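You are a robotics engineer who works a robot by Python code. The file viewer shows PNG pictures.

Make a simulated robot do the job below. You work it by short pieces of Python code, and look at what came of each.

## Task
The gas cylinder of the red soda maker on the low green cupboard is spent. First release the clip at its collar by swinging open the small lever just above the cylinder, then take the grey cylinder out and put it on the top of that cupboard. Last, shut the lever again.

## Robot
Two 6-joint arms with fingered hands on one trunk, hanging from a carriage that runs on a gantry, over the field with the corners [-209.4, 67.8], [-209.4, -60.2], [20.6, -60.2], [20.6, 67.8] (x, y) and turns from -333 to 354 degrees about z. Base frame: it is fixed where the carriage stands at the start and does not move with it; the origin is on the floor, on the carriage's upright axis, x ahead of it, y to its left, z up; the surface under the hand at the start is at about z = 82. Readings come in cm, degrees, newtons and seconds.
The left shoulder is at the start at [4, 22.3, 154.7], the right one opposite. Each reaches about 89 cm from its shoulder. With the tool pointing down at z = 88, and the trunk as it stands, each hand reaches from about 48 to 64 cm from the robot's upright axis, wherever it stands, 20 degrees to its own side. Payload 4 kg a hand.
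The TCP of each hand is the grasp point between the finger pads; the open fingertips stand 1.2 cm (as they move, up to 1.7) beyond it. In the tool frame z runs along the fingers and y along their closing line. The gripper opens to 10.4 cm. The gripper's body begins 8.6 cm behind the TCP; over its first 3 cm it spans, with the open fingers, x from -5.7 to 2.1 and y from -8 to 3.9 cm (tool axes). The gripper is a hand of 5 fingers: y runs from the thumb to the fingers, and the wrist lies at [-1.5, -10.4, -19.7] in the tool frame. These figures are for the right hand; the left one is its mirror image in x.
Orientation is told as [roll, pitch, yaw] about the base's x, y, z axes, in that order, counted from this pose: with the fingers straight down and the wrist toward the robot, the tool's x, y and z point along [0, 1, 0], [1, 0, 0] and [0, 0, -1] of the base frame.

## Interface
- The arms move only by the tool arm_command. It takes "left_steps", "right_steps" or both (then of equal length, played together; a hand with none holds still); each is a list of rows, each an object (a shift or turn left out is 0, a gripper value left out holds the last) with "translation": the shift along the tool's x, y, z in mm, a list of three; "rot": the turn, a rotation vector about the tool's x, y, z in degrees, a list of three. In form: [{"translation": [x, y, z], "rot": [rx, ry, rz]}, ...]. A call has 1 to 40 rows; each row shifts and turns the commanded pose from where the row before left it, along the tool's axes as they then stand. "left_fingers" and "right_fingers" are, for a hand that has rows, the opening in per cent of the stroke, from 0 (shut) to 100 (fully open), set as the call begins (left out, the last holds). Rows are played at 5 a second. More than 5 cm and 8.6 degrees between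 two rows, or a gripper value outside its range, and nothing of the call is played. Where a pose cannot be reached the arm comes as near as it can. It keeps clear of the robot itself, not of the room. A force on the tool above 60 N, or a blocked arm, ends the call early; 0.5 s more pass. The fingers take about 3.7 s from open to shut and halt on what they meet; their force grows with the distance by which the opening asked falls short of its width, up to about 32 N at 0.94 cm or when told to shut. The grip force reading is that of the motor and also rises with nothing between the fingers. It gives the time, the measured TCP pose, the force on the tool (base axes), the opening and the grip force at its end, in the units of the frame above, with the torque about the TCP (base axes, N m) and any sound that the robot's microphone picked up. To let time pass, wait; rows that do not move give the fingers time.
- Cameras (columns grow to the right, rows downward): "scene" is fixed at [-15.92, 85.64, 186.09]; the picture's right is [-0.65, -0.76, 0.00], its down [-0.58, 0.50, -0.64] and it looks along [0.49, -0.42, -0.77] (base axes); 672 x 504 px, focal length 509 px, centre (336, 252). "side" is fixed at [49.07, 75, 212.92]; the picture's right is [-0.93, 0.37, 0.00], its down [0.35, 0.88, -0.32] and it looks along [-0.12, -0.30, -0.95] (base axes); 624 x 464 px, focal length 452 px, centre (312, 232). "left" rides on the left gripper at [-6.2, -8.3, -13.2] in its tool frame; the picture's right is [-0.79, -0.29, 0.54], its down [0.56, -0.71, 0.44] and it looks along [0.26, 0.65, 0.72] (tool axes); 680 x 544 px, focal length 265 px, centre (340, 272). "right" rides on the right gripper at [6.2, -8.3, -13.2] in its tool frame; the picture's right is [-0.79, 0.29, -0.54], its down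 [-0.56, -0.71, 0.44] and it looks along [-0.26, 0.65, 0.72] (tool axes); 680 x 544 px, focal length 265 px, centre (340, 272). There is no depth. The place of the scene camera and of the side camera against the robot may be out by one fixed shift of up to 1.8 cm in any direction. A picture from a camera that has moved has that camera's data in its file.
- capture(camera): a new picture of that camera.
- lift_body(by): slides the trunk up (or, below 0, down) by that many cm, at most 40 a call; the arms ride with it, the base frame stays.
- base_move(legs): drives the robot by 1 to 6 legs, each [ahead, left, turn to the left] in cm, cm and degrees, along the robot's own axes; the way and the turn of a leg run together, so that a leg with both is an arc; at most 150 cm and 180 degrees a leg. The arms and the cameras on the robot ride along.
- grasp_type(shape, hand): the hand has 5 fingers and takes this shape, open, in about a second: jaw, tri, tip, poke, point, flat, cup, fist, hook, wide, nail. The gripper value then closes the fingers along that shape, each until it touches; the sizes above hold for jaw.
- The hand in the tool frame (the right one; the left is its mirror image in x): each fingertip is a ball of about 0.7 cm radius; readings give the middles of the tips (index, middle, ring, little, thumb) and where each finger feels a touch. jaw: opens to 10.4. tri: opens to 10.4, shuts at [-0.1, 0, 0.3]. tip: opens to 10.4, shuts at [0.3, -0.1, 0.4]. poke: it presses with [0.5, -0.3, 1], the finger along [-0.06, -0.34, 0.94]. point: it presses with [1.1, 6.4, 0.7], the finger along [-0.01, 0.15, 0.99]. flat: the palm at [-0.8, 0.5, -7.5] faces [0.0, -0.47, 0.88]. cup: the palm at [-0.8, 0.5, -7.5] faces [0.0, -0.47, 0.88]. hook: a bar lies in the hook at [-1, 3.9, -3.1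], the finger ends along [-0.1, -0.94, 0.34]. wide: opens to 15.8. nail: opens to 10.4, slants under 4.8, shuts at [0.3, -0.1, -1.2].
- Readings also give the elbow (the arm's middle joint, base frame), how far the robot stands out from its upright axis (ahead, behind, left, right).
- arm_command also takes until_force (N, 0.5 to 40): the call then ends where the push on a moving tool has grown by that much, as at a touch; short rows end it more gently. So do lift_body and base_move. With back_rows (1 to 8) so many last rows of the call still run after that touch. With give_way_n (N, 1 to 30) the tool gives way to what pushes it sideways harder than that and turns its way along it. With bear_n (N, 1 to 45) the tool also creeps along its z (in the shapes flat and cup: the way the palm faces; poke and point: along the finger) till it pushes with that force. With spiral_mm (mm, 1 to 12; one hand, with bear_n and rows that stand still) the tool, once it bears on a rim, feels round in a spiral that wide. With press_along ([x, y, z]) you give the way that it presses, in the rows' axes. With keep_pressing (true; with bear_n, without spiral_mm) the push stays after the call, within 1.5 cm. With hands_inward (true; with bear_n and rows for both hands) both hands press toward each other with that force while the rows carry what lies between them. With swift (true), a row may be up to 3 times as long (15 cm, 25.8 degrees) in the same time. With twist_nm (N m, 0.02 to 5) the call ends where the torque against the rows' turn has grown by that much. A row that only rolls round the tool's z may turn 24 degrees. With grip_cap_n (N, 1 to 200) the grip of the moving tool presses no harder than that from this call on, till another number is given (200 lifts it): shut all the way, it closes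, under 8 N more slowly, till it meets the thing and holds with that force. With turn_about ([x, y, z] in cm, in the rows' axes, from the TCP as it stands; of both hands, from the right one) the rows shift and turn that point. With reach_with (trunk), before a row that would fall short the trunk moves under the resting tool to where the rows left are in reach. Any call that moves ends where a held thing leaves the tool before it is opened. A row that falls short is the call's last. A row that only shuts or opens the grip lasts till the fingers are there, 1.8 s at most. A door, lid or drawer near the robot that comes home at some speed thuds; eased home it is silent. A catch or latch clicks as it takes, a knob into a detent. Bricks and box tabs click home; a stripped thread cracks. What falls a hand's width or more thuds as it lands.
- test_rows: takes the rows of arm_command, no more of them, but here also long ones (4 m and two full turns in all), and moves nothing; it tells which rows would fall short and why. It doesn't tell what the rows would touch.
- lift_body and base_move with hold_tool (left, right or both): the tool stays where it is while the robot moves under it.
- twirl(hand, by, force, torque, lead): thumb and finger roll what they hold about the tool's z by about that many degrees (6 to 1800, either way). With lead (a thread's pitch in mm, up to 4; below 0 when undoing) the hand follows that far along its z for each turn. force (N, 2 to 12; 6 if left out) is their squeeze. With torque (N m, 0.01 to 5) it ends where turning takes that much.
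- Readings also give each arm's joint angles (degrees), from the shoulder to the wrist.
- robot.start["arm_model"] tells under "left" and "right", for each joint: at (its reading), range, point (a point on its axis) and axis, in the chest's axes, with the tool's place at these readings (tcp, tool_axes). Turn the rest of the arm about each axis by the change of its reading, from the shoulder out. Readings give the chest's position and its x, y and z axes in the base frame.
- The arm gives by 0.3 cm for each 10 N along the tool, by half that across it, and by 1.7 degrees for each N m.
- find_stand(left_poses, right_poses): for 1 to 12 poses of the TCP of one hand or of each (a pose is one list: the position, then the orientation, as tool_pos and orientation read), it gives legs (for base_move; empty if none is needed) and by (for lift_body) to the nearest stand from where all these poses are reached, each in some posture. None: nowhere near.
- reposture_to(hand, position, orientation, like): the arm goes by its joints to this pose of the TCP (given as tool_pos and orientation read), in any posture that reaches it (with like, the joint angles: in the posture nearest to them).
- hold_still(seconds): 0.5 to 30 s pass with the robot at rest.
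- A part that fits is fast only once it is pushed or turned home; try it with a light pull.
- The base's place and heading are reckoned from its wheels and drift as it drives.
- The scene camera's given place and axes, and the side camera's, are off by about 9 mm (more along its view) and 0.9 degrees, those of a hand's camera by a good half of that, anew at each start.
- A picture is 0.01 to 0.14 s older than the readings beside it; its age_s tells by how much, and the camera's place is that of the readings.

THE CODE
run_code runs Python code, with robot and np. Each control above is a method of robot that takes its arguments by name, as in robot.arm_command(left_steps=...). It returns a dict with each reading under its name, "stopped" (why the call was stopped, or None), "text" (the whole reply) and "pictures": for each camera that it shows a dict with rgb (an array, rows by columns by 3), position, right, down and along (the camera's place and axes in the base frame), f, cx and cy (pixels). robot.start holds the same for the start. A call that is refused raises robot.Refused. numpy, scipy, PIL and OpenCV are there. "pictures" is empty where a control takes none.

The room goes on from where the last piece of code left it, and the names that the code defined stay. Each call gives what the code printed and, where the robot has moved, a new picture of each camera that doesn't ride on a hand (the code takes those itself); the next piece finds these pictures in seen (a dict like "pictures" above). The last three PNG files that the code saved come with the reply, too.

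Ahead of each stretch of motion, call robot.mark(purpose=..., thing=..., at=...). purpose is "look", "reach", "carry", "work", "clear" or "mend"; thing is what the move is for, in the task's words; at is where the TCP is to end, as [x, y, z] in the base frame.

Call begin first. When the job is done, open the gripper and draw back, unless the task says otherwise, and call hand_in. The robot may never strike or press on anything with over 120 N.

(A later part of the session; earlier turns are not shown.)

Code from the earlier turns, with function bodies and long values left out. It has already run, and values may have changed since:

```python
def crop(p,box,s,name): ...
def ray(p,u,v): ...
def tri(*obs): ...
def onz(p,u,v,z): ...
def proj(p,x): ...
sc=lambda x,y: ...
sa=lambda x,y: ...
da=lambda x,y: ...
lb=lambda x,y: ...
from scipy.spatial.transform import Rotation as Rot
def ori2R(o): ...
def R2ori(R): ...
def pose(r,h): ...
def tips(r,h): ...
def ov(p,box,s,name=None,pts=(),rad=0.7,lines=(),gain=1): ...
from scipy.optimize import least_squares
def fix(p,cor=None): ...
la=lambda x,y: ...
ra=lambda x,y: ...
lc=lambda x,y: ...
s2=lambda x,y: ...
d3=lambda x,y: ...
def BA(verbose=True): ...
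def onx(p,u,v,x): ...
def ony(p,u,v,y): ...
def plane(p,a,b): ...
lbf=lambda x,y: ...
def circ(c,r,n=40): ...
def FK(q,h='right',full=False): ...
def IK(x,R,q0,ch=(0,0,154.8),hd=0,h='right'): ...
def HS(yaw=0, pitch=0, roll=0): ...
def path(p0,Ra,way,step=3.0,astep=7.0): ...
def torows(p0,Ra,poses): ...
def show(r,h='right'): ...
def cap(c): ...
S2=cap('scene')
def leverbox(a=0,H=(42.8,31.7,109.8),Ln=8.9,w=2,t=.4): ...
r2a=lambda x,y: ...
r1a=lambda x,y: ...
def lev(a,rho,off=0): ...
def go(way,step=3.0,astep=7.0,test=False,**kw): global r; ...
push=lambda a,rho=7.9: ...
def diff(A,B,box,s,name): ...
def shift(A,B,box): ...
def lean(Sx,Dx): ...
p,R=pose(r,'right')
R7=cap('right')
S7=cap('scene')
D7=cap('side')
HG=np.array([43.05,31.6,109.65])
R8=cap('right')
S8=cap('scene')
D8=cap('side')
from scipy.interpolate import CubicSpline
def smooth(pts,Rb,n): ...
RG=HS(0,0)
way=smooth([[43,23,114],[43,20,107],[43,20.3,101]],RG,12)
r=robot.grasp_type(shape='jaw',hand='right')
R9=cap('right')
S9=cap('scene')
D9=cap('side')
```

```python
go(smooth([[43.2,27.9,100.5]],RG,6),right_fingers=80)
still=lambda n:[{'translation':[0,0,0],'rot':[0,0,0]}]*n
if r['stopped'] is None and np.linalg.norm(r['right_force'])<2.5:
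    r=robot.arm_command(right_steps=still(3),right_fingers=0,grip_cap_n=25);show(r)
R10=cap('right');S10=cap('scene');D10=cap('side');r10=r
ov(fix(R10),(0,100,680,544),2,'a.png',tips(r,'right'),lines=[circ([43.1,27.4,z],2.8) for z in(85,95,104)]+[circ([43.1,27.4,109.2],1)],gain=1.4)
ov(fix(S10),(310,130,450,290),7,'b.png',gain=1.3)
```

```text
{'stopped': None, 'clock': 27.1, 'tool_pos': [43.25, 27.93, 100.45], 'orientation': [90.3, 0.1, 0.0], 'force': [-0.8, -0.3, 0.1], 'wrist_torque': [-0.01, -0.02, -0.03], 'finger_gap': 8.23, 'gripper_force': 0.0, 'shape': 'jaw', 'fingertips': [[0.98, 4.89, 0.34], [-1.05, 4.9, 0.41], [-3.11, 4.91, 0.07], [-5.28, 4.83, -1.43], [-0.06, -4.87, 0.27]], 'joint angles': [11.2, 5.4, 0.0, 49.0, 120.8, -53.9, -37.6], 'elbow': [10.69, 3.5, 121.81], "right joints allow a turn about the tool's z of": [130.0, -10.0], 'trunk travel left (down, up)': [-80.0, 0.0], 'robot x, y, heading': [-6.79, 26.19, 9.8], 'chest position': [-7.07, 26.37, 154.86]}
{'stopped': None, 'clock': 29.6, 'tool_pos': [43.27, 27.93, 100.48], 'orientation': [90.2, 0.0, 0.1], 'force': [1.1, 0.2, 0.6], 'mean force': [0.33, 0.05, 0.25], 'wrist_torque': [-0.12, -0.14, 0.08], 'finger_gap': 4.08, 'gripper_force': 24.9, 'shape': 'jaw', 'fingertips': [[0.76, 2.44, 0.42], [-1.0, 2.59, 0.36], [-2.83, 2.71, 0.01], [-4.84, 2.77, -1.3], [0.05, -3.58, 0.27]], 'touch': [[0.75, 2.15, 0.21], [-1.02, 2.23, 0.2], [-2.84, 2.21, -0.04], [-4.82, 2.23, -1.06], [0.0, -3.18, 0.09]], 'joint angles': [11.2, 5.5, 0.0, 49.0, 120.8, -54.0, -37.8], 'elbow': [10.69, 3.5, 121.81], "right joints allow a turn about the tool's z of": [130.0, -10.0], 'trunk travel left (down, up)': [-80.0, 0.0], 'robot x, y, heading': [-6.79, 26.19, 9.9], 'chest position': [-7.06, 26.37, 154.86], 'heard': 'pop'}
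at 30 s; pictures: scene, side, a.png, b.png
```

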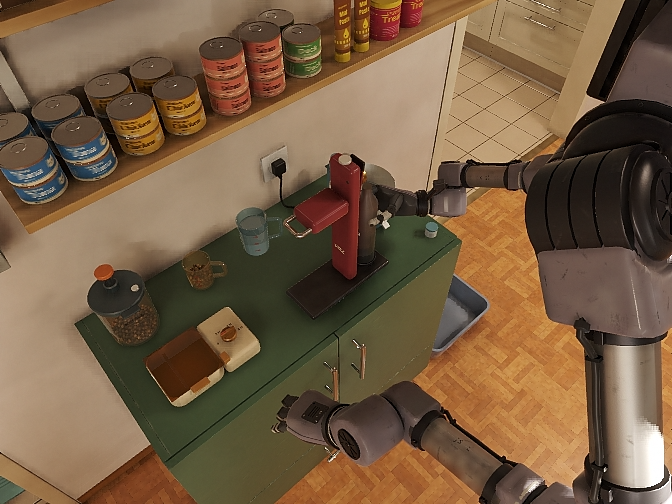

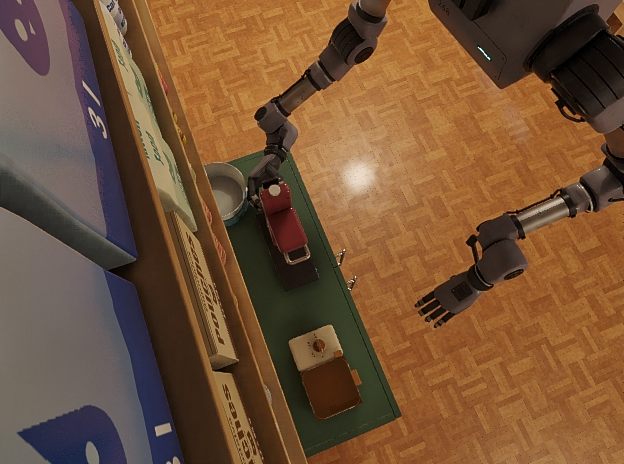

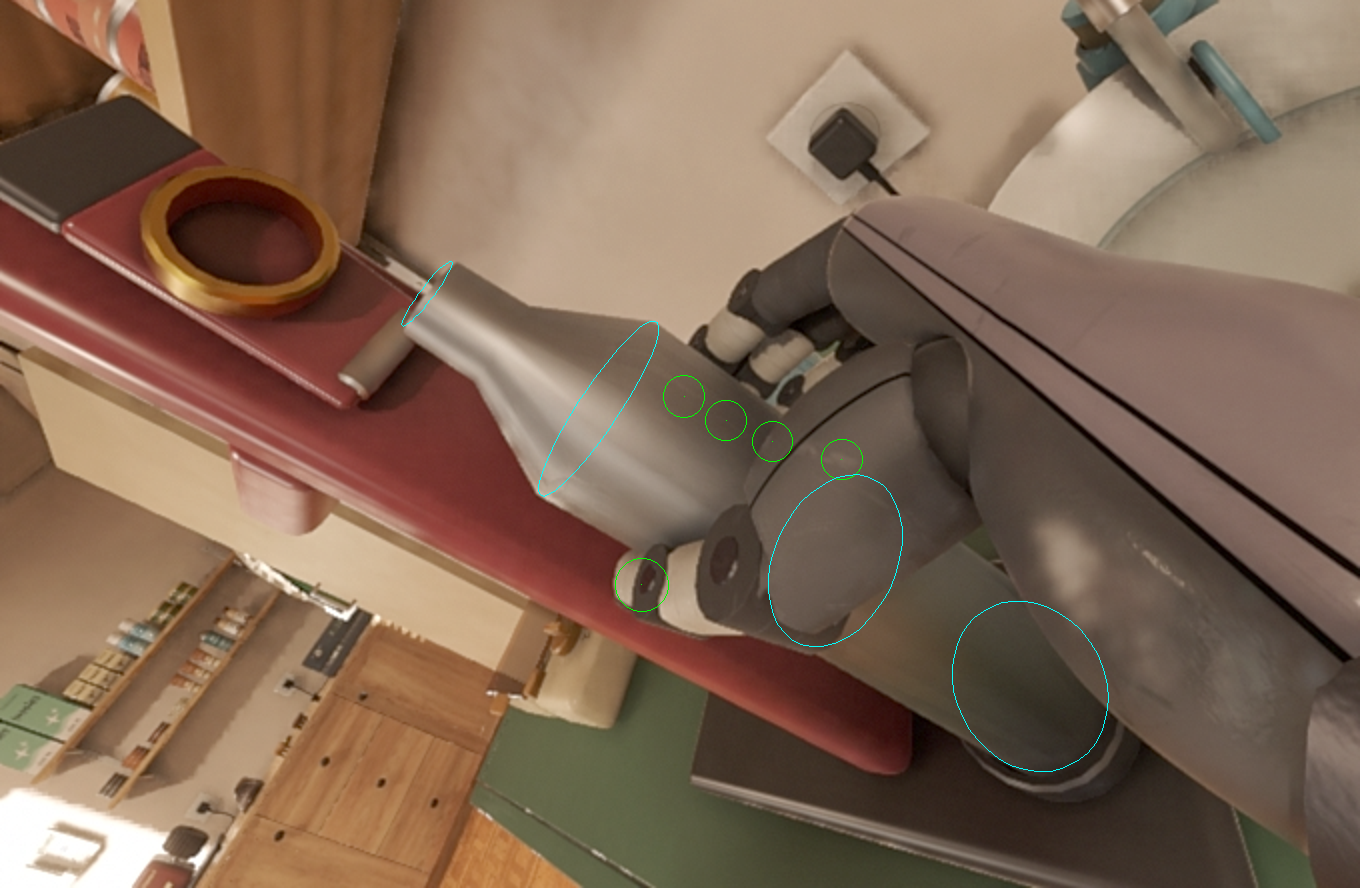

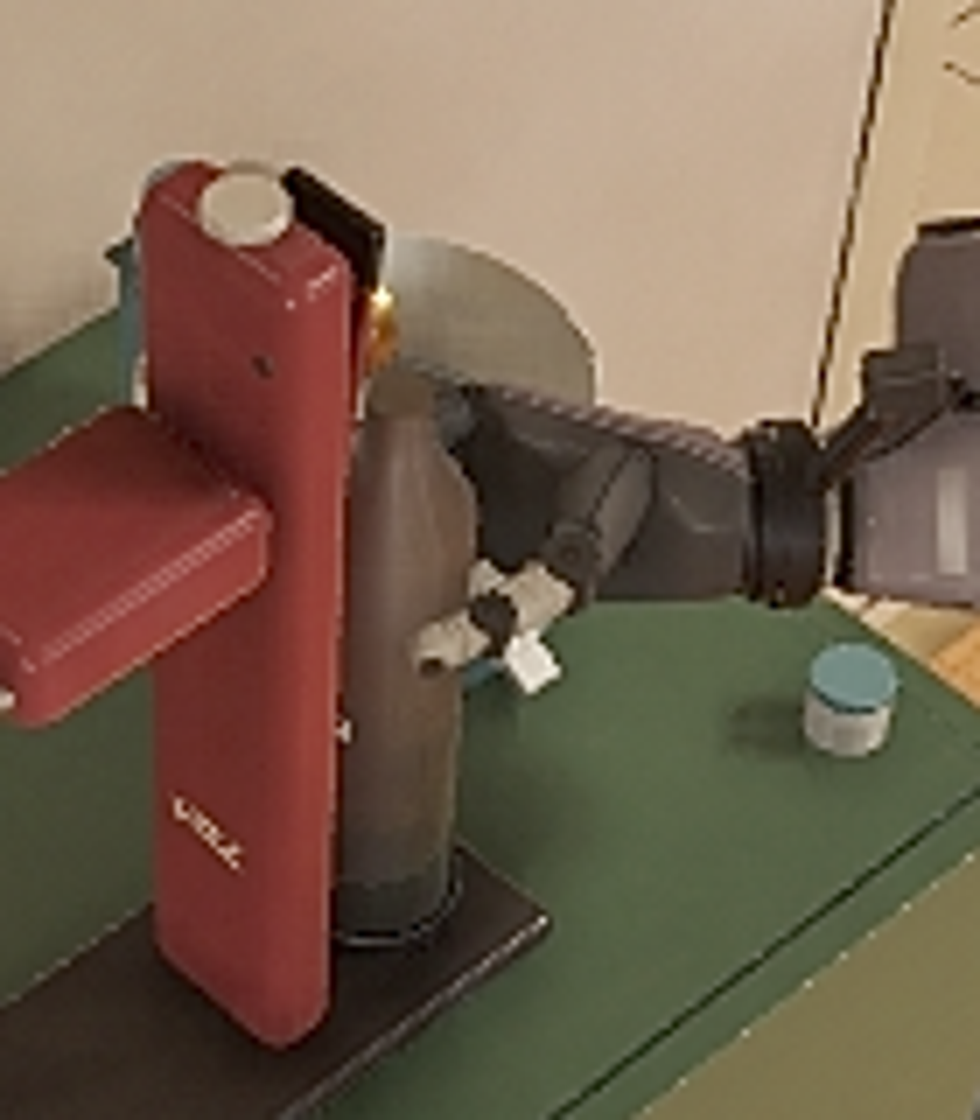

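```python
robot.mark(purpose='carry',thing='grey gas cylinder',at=[39.3,16.2,98.7])
p,R=pose(r,'right');pg=p.copy()
go([(p+[0,0,.3],R),(p+[0,0,3.2],R)],step=.5,until_force=12)
R11=cap('right');S11=cap('scene');D11=cap('side');L11=cap('left');r11=r
ov(fix(R11),(0,100,680,544),2,'a.png',tips(r,'right'),lines=[circ([42.8,27.4,z+3.1],2.8) for z in(83.5,104)]+[circ([42.8,27.4,112.3],1)],gain=1.4)
ov(fix(S11),(310,130,450,290),7,'b.png',gain=1.3);lean(S11,D11)
```

```text
{'stopped': None, 'clock': 31.5, 'tool_pos': [43.29, 27.85, 103.67], 'orientation': [90.3, 0.2, 0.1], 'force': [-0.8, -0.6, -5.2], 'wrist_torque': [0.0, -0.02, 0.0], 'finger_gap': 3.87, 'gripper_force': 25.0, 'shape': 'jaw', 'fingertips': [[0.76, 2.44, 0.42], [-0.93, 2.5, 0.46], [-2.83, 2.71, 0.01], [-4.8, 2.59, -1.19], [0.03, -3.38, 0.3]], 'touch': [[0.8, 2.04, 0.13], [-0.97, 2.1, 0.27], [-2.74, 2.19, -0.01], [-4.77, 2.11, -1.09], [-0.03, -3.02, -0.04]], 'joint angles': [5.2, 5.3, 0.0, 65.1, 113.9, -48.8, -26.4], 'elbow': [7.27, 3.1, 120.88], "right joints allow a turn about the tool's z of": [140.0, -20.0], 'trunk travel left (down, up)': [-80.0, 0.0], 'robot x, y, heading': [-6.79, 26.19, 9.9], 'chest position': [-7.09, 26.37, 154.85]}
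scene head (np.float64(0.0), np.float64(-0.125)) top (np.float64(-0.5), np.float64(-0.5)) foot (np.float64(-0.25), np.float64(-0.25)) base front (np.float64(0.125), np.float64(0.0)) base back (np.float64(-1.625), np.float64(-0.875))
side head (np.float64(-0.25), np.float64(0.125)) top (np.float64(-0.875), np.float64(0.125)) base front (np.float64(0.0), np.float64(0.0))
at 32 s; pictures: scene, side, a.png, b.png
```

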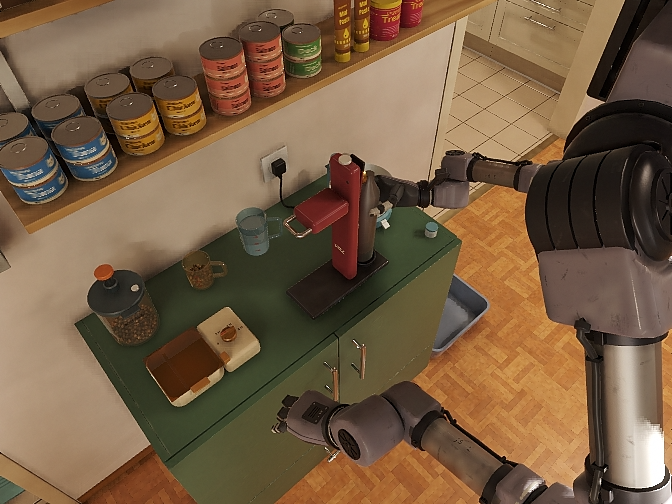

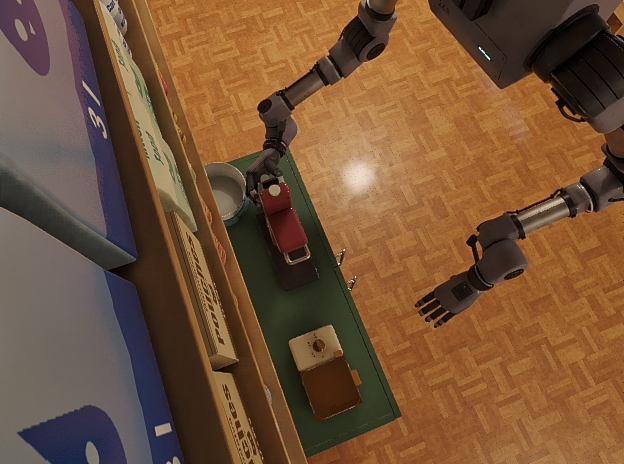

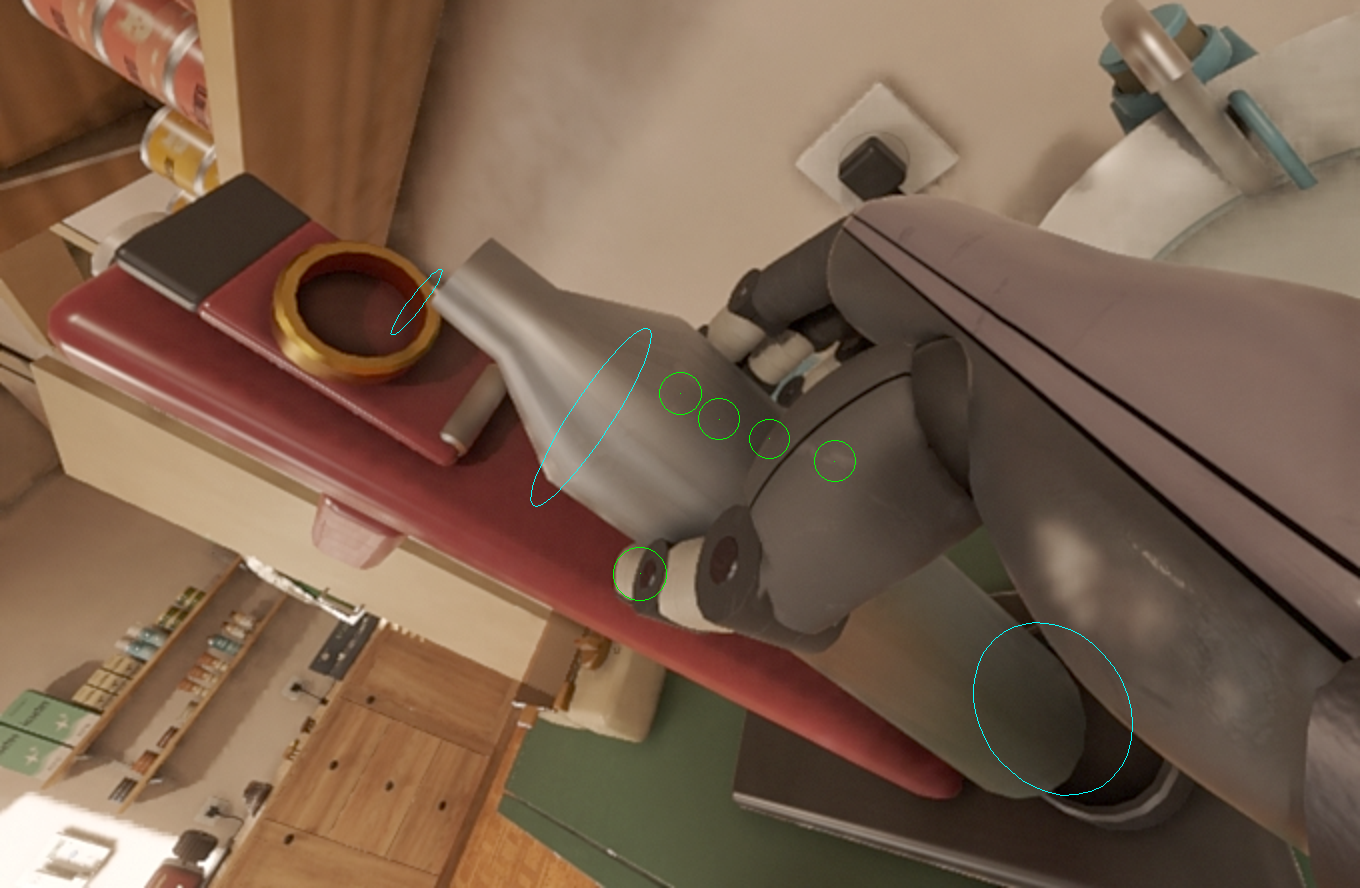

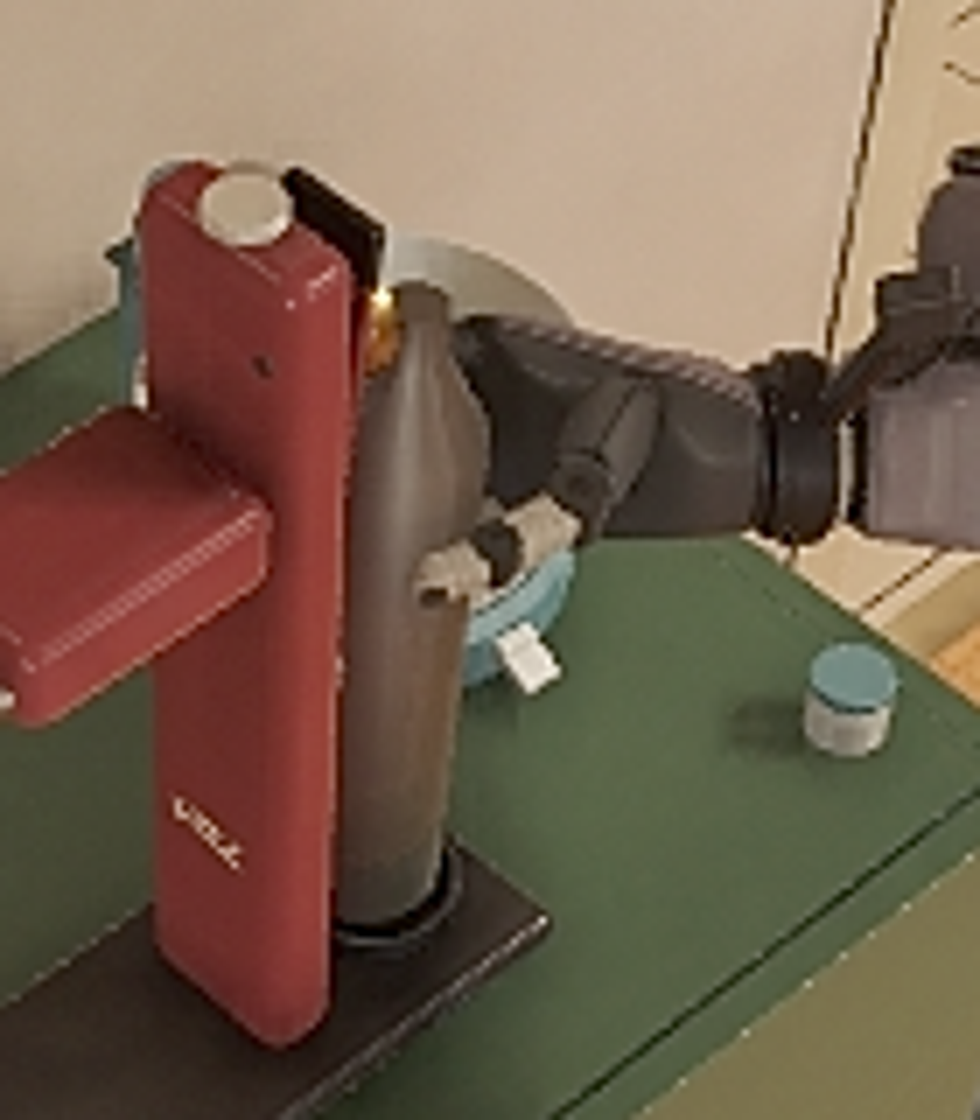

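```python
def fitcyl(edges,tops,bots,x0):
    # params: bottom centre, tilt x,y
    def res(v):
        b=v[:3];a=np.array([v[3],v[4],1]);a/=np.linalg.norm(a);out=[]
        for p,u,w in edges:
            o,d=ray(fix(p),u,w);n=np.cross(d,a);n/=np.linalg.norm(n);out.append(abs((b-o)@n)-2.8)
        for p,u,w in tops:
            o,d=ray(fix(p),u,w);out+=list(np.cross(b+25.7*a-o,d))
        for p,u,w in bots:
            o,d=ray(fix(p),u,w);x=o+d*((b-o)@a)/(d@a);out.append(np.linalg.norm(x-b)-2.8)
        return out
    s=least_squares(res,np.r_[x0,0,0]);a=np.array([s.x[3],s.x[4],1]);a/=np.linalg.norm(a)
    print('bottom',s.x[:3],'tilt deg',np.degrees(s.x[3:]),'res',s.fun.round(2));return s.x[:3],a
A=lambda x,y:(R11,x/2,100+y/2);B=lambda x,y:(S11,310+x/7,130+y/7)
b,a=fitcyl([A(548,476),A(640,540),A(815,665),A(950,762),A(682,319),A(770,400),A(950,562),A(1030,633),B(488,440),B(461,670),B(440,880)],[A(462,264),B(422,299)],[A(1020,797),A(1065,780),A(1085,720),B(380,925),B(425,908)],[43,28,86.6])
p,R=pose(r,'right');b_t=R.T@(b-p);a_t=R.T@a;print(b_t,a_t)
ov(fix(L11),(480,0,680,120),6,'a.png',gain=1.8)
```

```text
bottom [42.48 28.83 86.62] tilt deg [ 2.23 -6.07] res [-0.08 -0.09 -0.03  0.04 -0.07 -0.1  -0.08 -0.04 -0.07  0.06  0.31 -0.2   0.16 -0.11  0.08  0.19 -0.1  -0.02 -0.13 -0.17 -0.34  0.09]
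[-17.06  -0.75   0.89] [ 0.99  0.03 -0.1 ]
at 32 s; pictures: a.png
```

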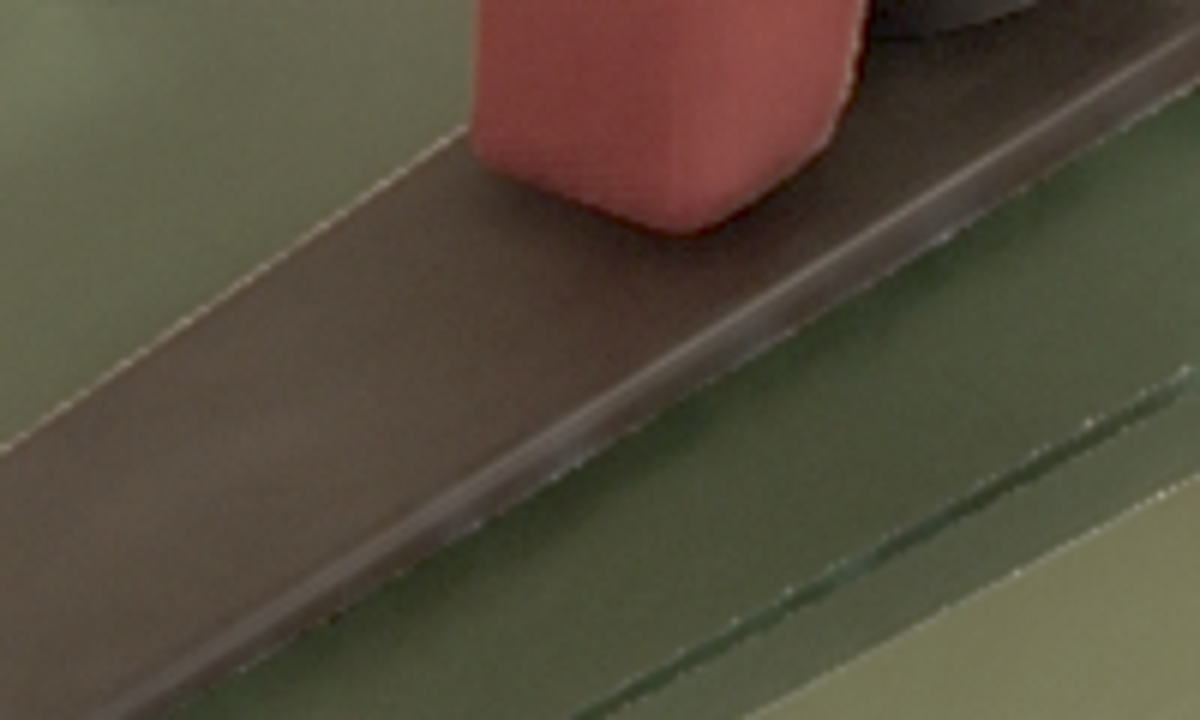

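```python
def upright(R,a):
    v=np.cross(a,[0,0,1]);return Rot.from_rotvec(v/np.linalg.norm(v)*np.arccos(a[2])).as_matrix()@R
RP=upright(R,a);tgt=np.array([39.2,15.8,83.0])-RP@b_t;print(tgt,R2ori(RP))
go(smooth([[42.6,23.6,104.1],[40.3,18.3,103.2],tgt],RP,13))
R12=cap('right');S12=cap('scene');D12=cap('side');L12=cap('left');r12=r
p,R=pose(r,'right')
def cyl(b,a):
    e1=np.cross(a,[0,1,0]);e1/=np.linalg.norm(e1);e2=np.cross(a,e1)
    return [[b+a*h+rr*(np.cos(t)*e1+np.sin(t)*e2) for t in np.linspace(0,2*np.pi,40)] for h,rr in[(0,2.8),(20.5,2.8),(25.7,1)]]
ln=cyl(p+R@b_t,R@a_t)
ov(fix(R12),(0,100,680,544),2,'a.png',lines=ln,gain=1.4)
ov(fix(S12),(340,130,480,290),7,'b.png',lines=ln,gain=1.3)
ov(fix(D12),(220,100,330,210),8,'c.png',lines=ln,gain=1.3)
```

```text
[ 39.35  16.63 100.08] [84.25 -2.    0.2 ]
{'stopped': None, 'clock': 34.6, 'tool_pos': [39.34, 16.67, 100.25], 'orientation': [84.0, -1.9, 0.1], 'force': [-0.5, -0.2, -4.9], 'wrist_torque': [0.07, -0.01, -0.01], 'finger_gap': 3.87, 'gripper_force': 24.7, 'shape': 'jaw', 'fingertips': [[0.76, 2.44, 0.42], [-0.93, 2.5, 0.46], [-2.83, 2.71, 0.01], [-4.8, 2.59, -1.19], [0.06, -3.53, 0.34]], 'touch': [[0.7, 2.09, 0.14], [-1.07, 2.15, 0.16], [-2.8, 2.2, -0.05], [-4.83, 2.1, -1.11], [-0.01, -3.1, -0.01]], 'joint angles': [-0.7, 17.3, 0.0, 63.7, 124.7, -53.9, -34.8], 'elbow': [4.63, -4.4, 122.03], "right joints allow a turn about the tool's z of": [150.0, -20.0], 'trunk travel left (down, up)': [-80.0, 0.0], 'robot x, y, heading': [-6.79, 26.19, 9.9], 'chest position': [-7.15, 26.3, 154.68]}
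at 35 s; pictures: scene, side, a.png, b.png, c.png
```

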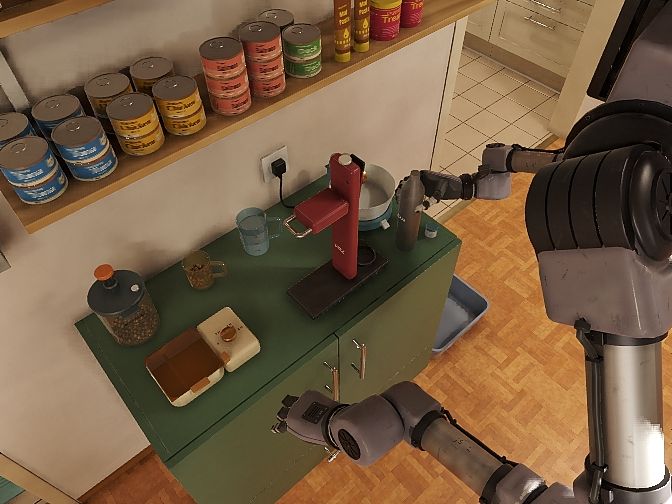

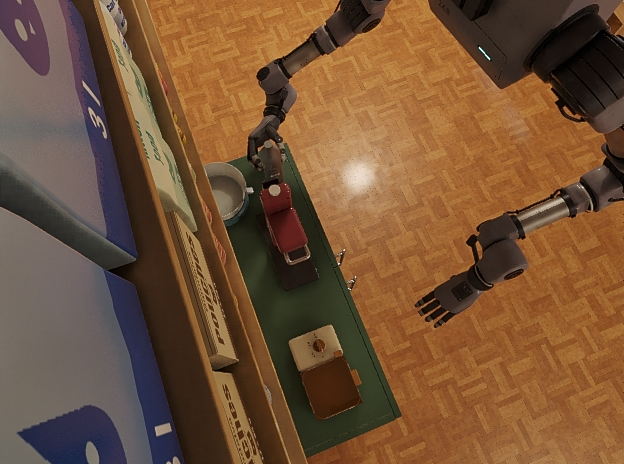

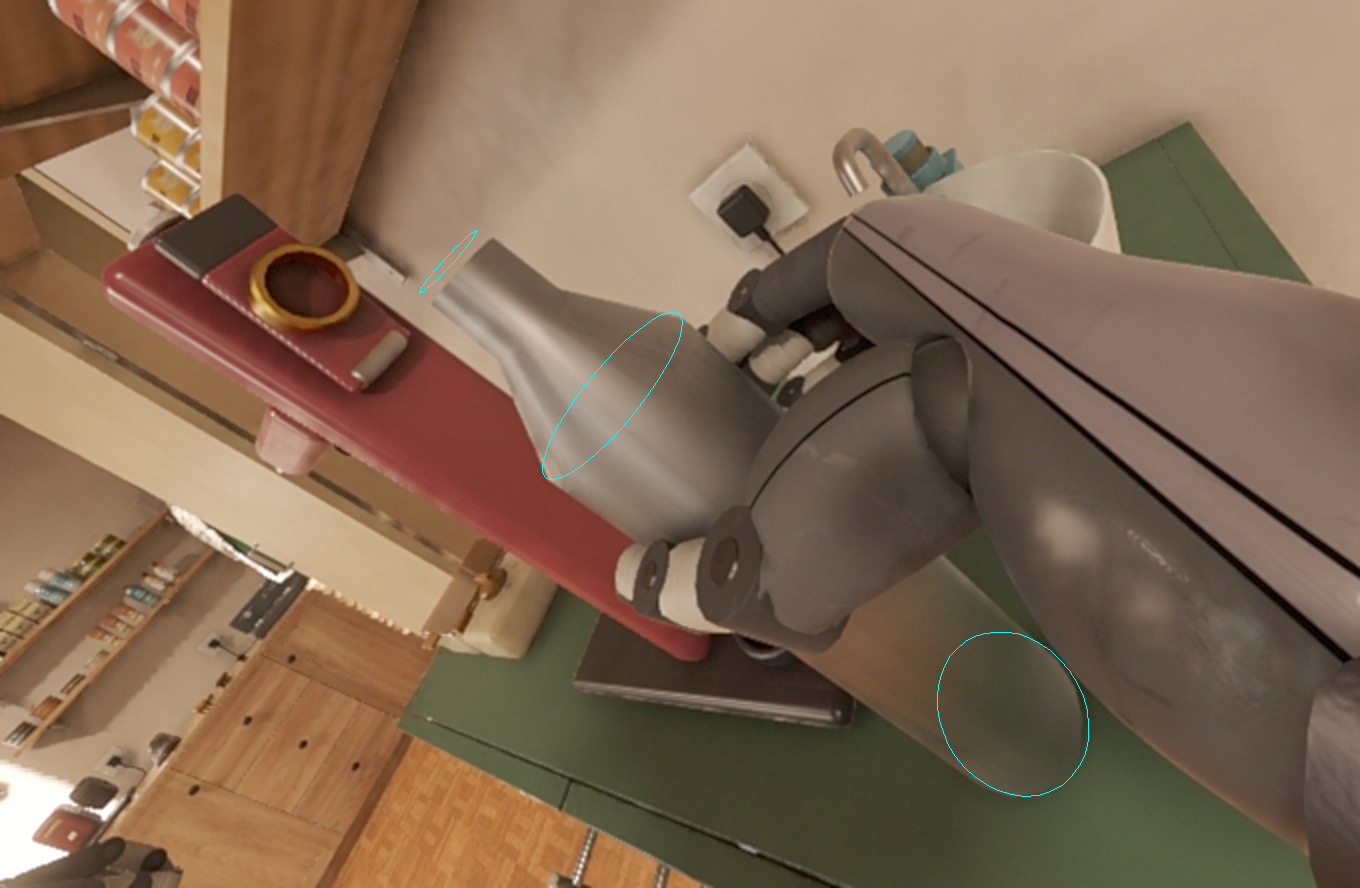

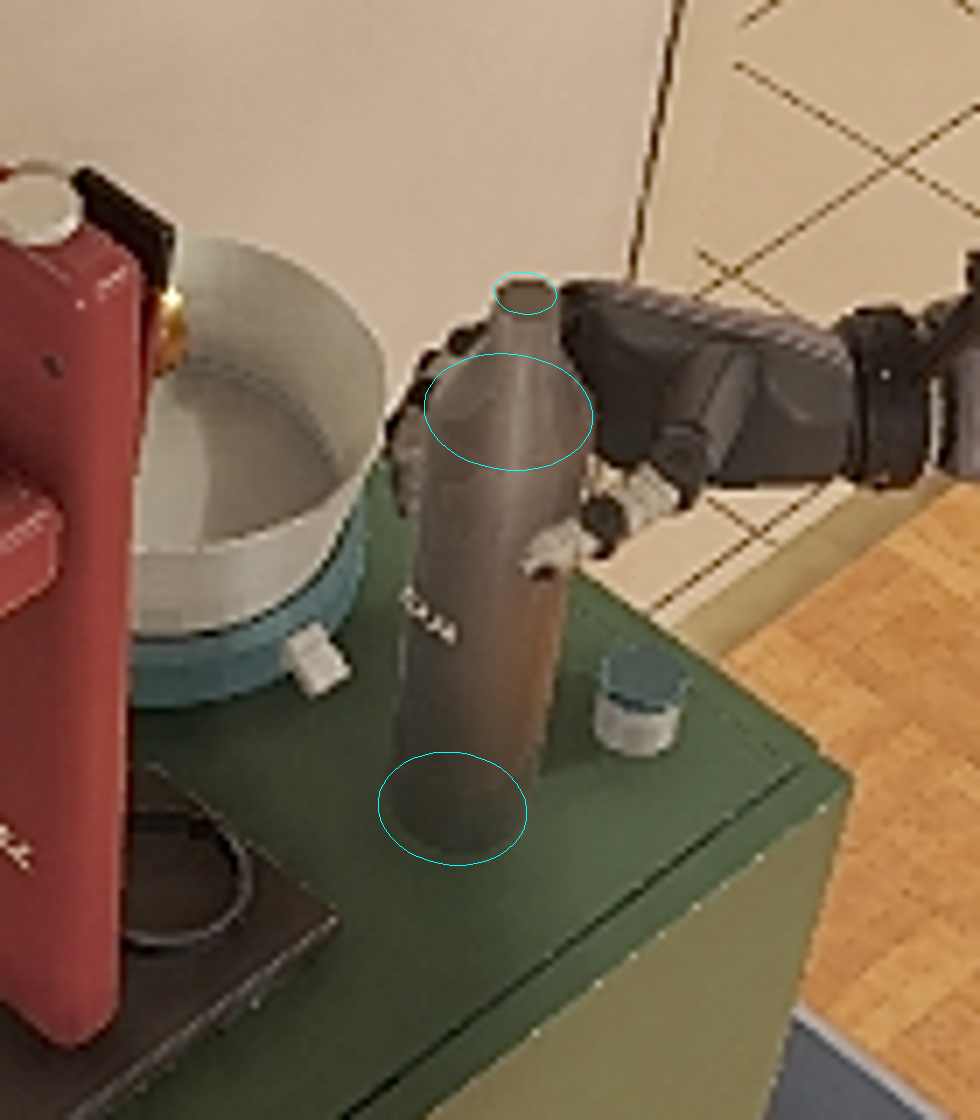

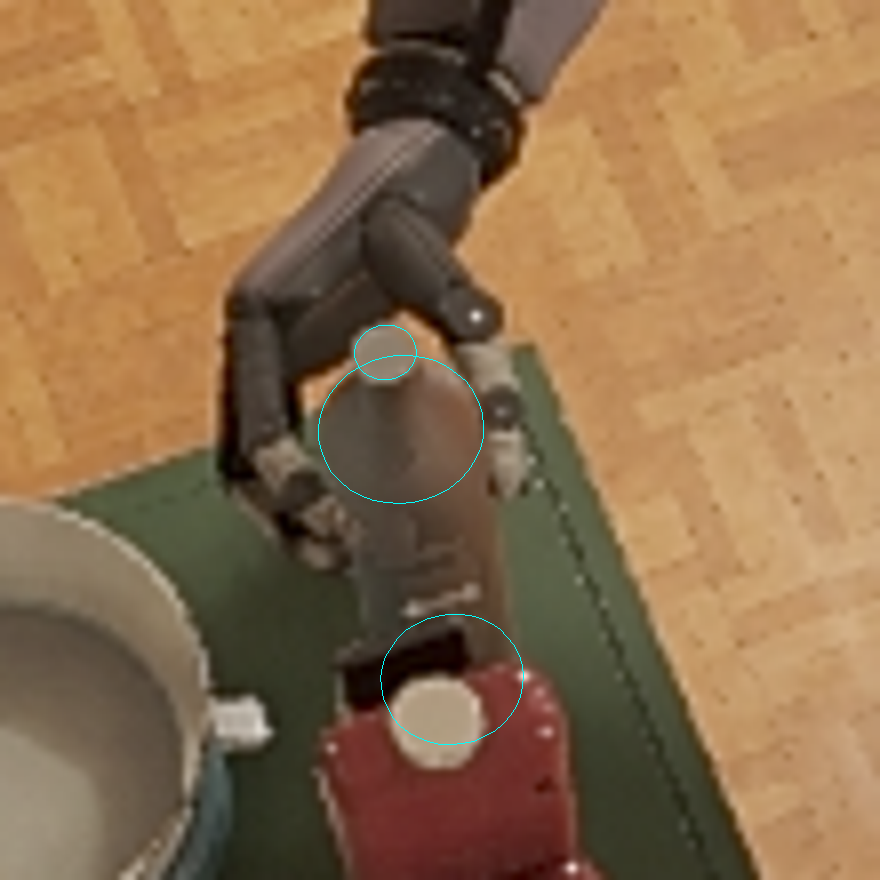

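```python
p,R=pose(r,'right')
go([(p+[0,0,-d],R) for d in (.4,.8,1.1,1.3,1.5,1.7,1.9,2.1,2.3,2.5,2.7)],until_force=4.5)
R13=cap('right');S13=cap('scene');D13=cap('side');r13=r
p,R=pose(r,'right');print(p+R@b_t)
ln=cyl(np.array([39.2,15.7,81.6]),np.array([0,0,1.]))
ov(fix(R13),(0,100,680,544),2,'a.png',lines=ln,gain=1.4)
ov(fix(S13),(340,130,480,290),7,'b.png',lines=ln,gain=1.3)
```

```text
{'stopped': "stopped in row 7 (right hand): the force on the tool changed by as much as was asked; the commanded pose now lies on the row's line, as far along as the tool got", 'clock': 36.6, 'tool_pos': [39.43, 16.67, 98.68], 'orientation': [83.9, -1.9, 0.1], 'force': [0.0, -0.1, -3.8], 'wrist_torque': [0.05, -0.05, 0.01], 'finger_gap': 3.87, 'gripper_force': 25.1, 'shape': 'jaw', 'fingertips': [[0.76, 2.44, 0.42], [-0.93, 2.5, 0.46], [-2.83, 2.71, 0.01], [-4.8, 2.59, -1.19], [0.06, -3.53, 0.34]], 'touch': [[0.78, 2.08, 0.19], [-1.01, 2.08, 0.14], [-2.81, 2.21, -0.01], [-4.82, 2.06, -1.05], [0.04, -3.15, -0.02]], 'joint angles': [2.1, 16.5, 0.0, 56.6, 125.9, -56.6, -38.9], 'elbow': [6.32, -3.65, 121.96], "right joints allow a turn about the tool's z of": [140.0, -10.0], 'trunk travel left (down, up)': [-80.0, 0.0], 'robot x, y, heading': [-6.79, 26.19, 9.9], 'chest position': [-7.15, 26.29, 154.67], 'stopped in row 7 (right hand)': "the force on the tool changed by as much as was asked; the commanded pose now lies on the row's line, as far along as the tool got"}
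[39.25 15.74 81.61]
at 37 s; pictures: scene, side, a.png, b.png
```

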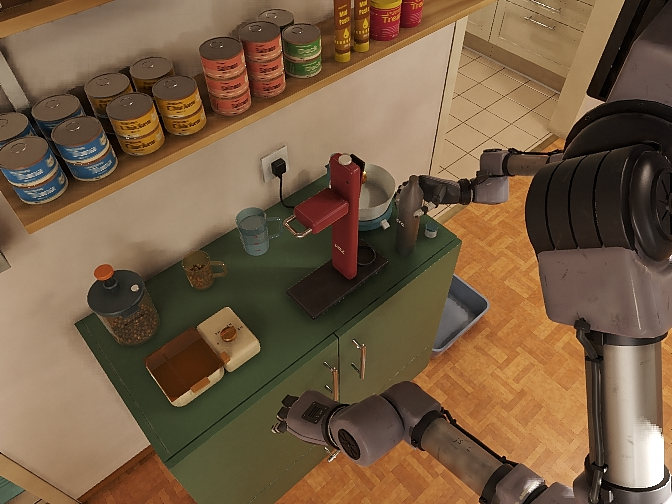

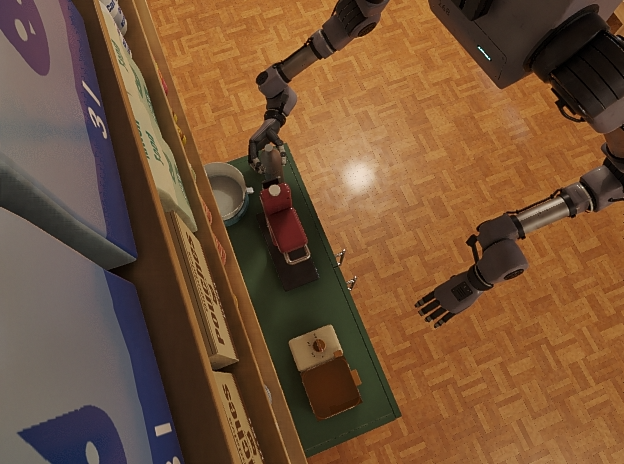

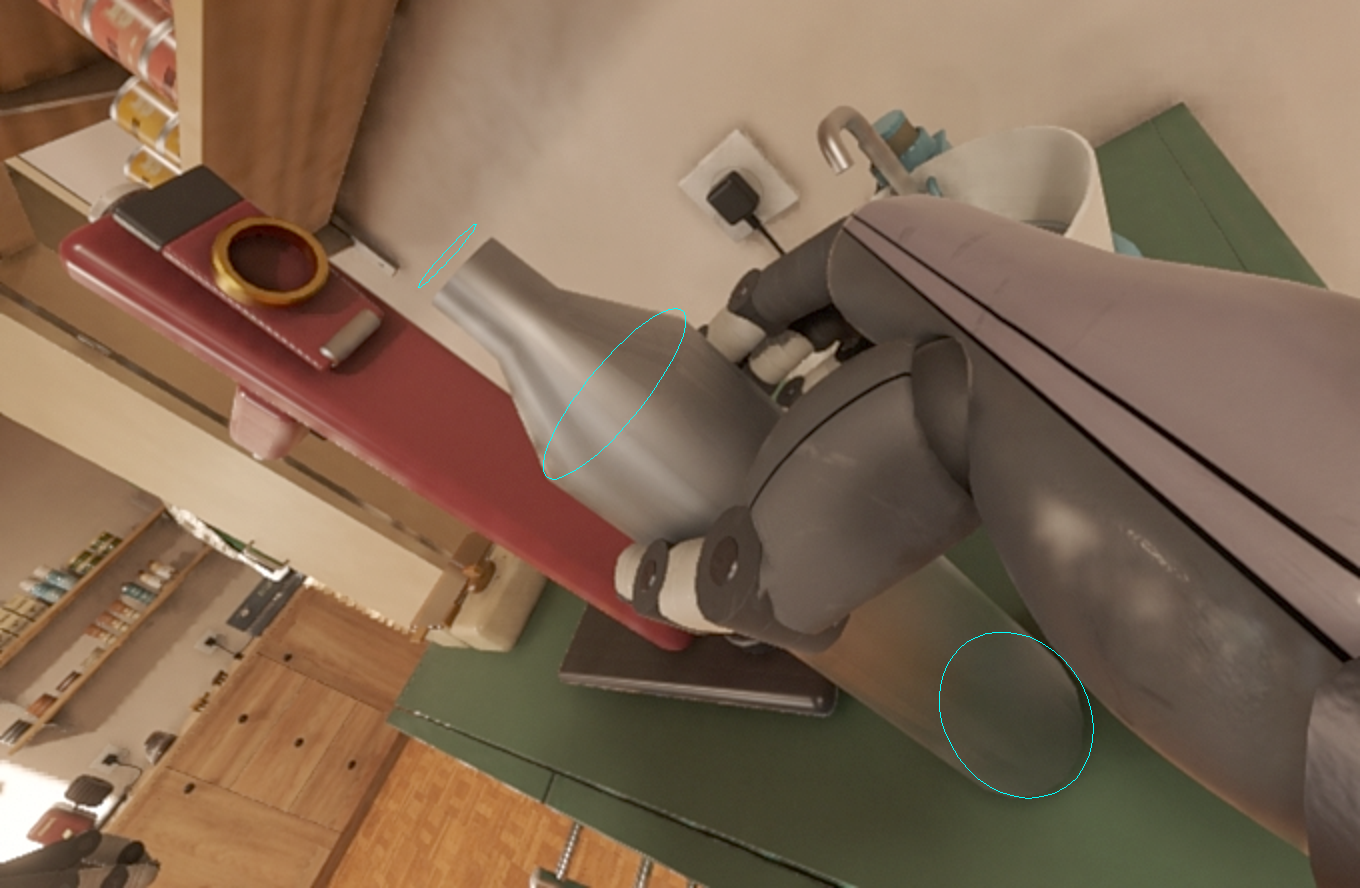

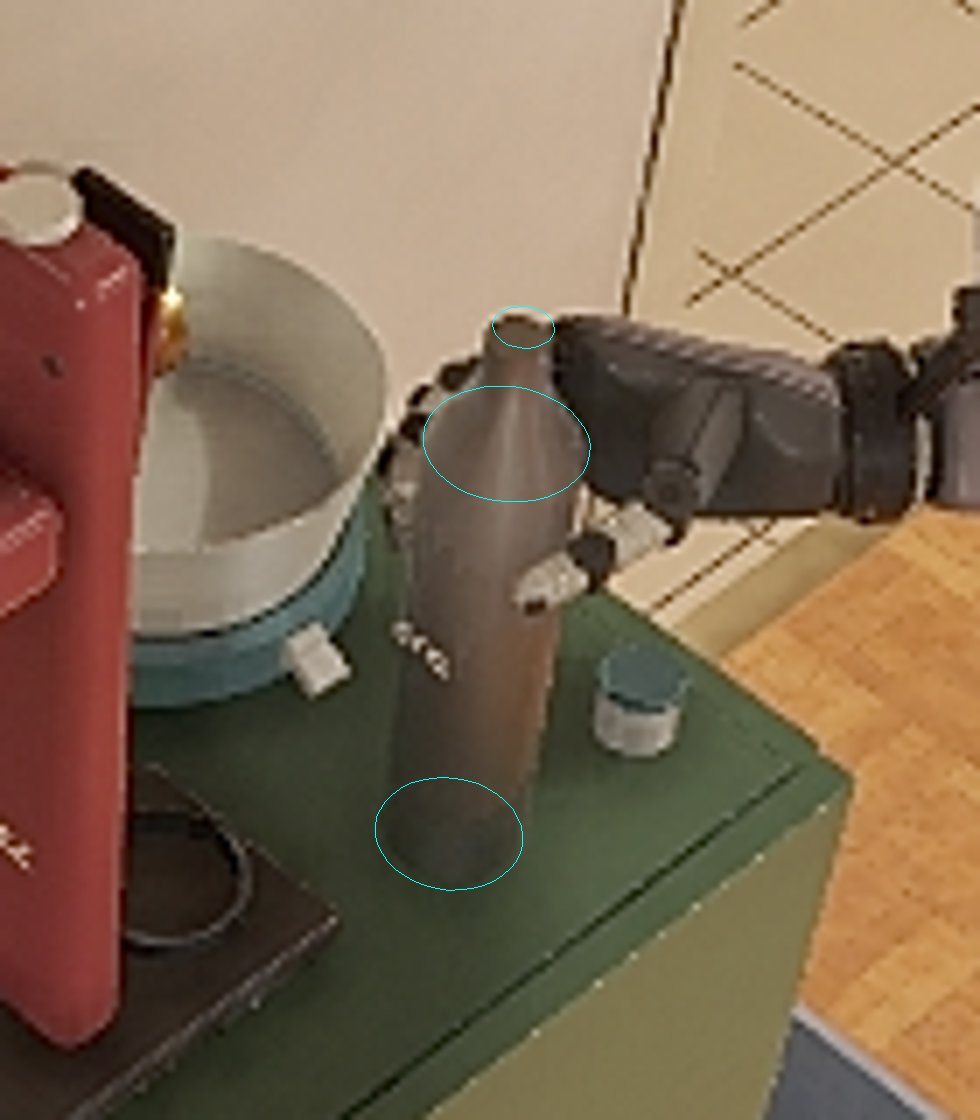

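```python
robot.mark(purpose='clear',thing='grey gas cylinder',at=[39.4,16.2,113])
p,R=pose(r,'right')
go([(p+[0,0,-.08],R)]*4,right_fingers=100)
R14=cap('right');S14=cap('scene');D14=cap('side');r14=r
ov(fix(R14),(0,100,680,544),2,'a.png',lines=ln+leverbox(80,HG,9,1.9,.3),gain=1.4)
ov(fix(S14),(340,130,480,290),7,'b.png',lines=ln,gain=1.3)
ov(fix(D14),(220,100,330,210),8,'c.png',lines=ln,gain=1.3)
```

```text
{'stopped': None, 'clock': 39.1, 'tool_pos': [39.45, 16.54, 98.59], 'orientation': [83.9, -1.9, 0.1], 'force': [0.3, 0.6, 0.3], 'mean force': [0.05, -0.23, 0.11], 'wrist_torque': [0.0, 0.0, -0.04], 'finger_gap': 9.92, 'gripper_force': 0.0, 'shape': 'jaw', 'fingertips': [[1.07, 5.9, 0.35], [-1.03, 5.88, 0.42], [-3.08, 5.87, -0.04], [-5.41, 5.2, -1.69], [0.02, -5.99, 0.15]], 'joint angles': [2.3, 16.6, 0.0, 56.1, 126.0, -56.8, -39.1], 'elbow': [6.64, -3.84, 122.05], "right joints allow a turn about the tool's z of": [140.0, -10.0], 'trunk travel left (down, up)': [-80.0, 0.0], 'robot x, y, heading': [-6.79, 26.19, 9.9], 'chest position': [-7.13, 26.29, 154.68]}
at 39 s; pictures: scene, side, a.png, b.png, c.png
```

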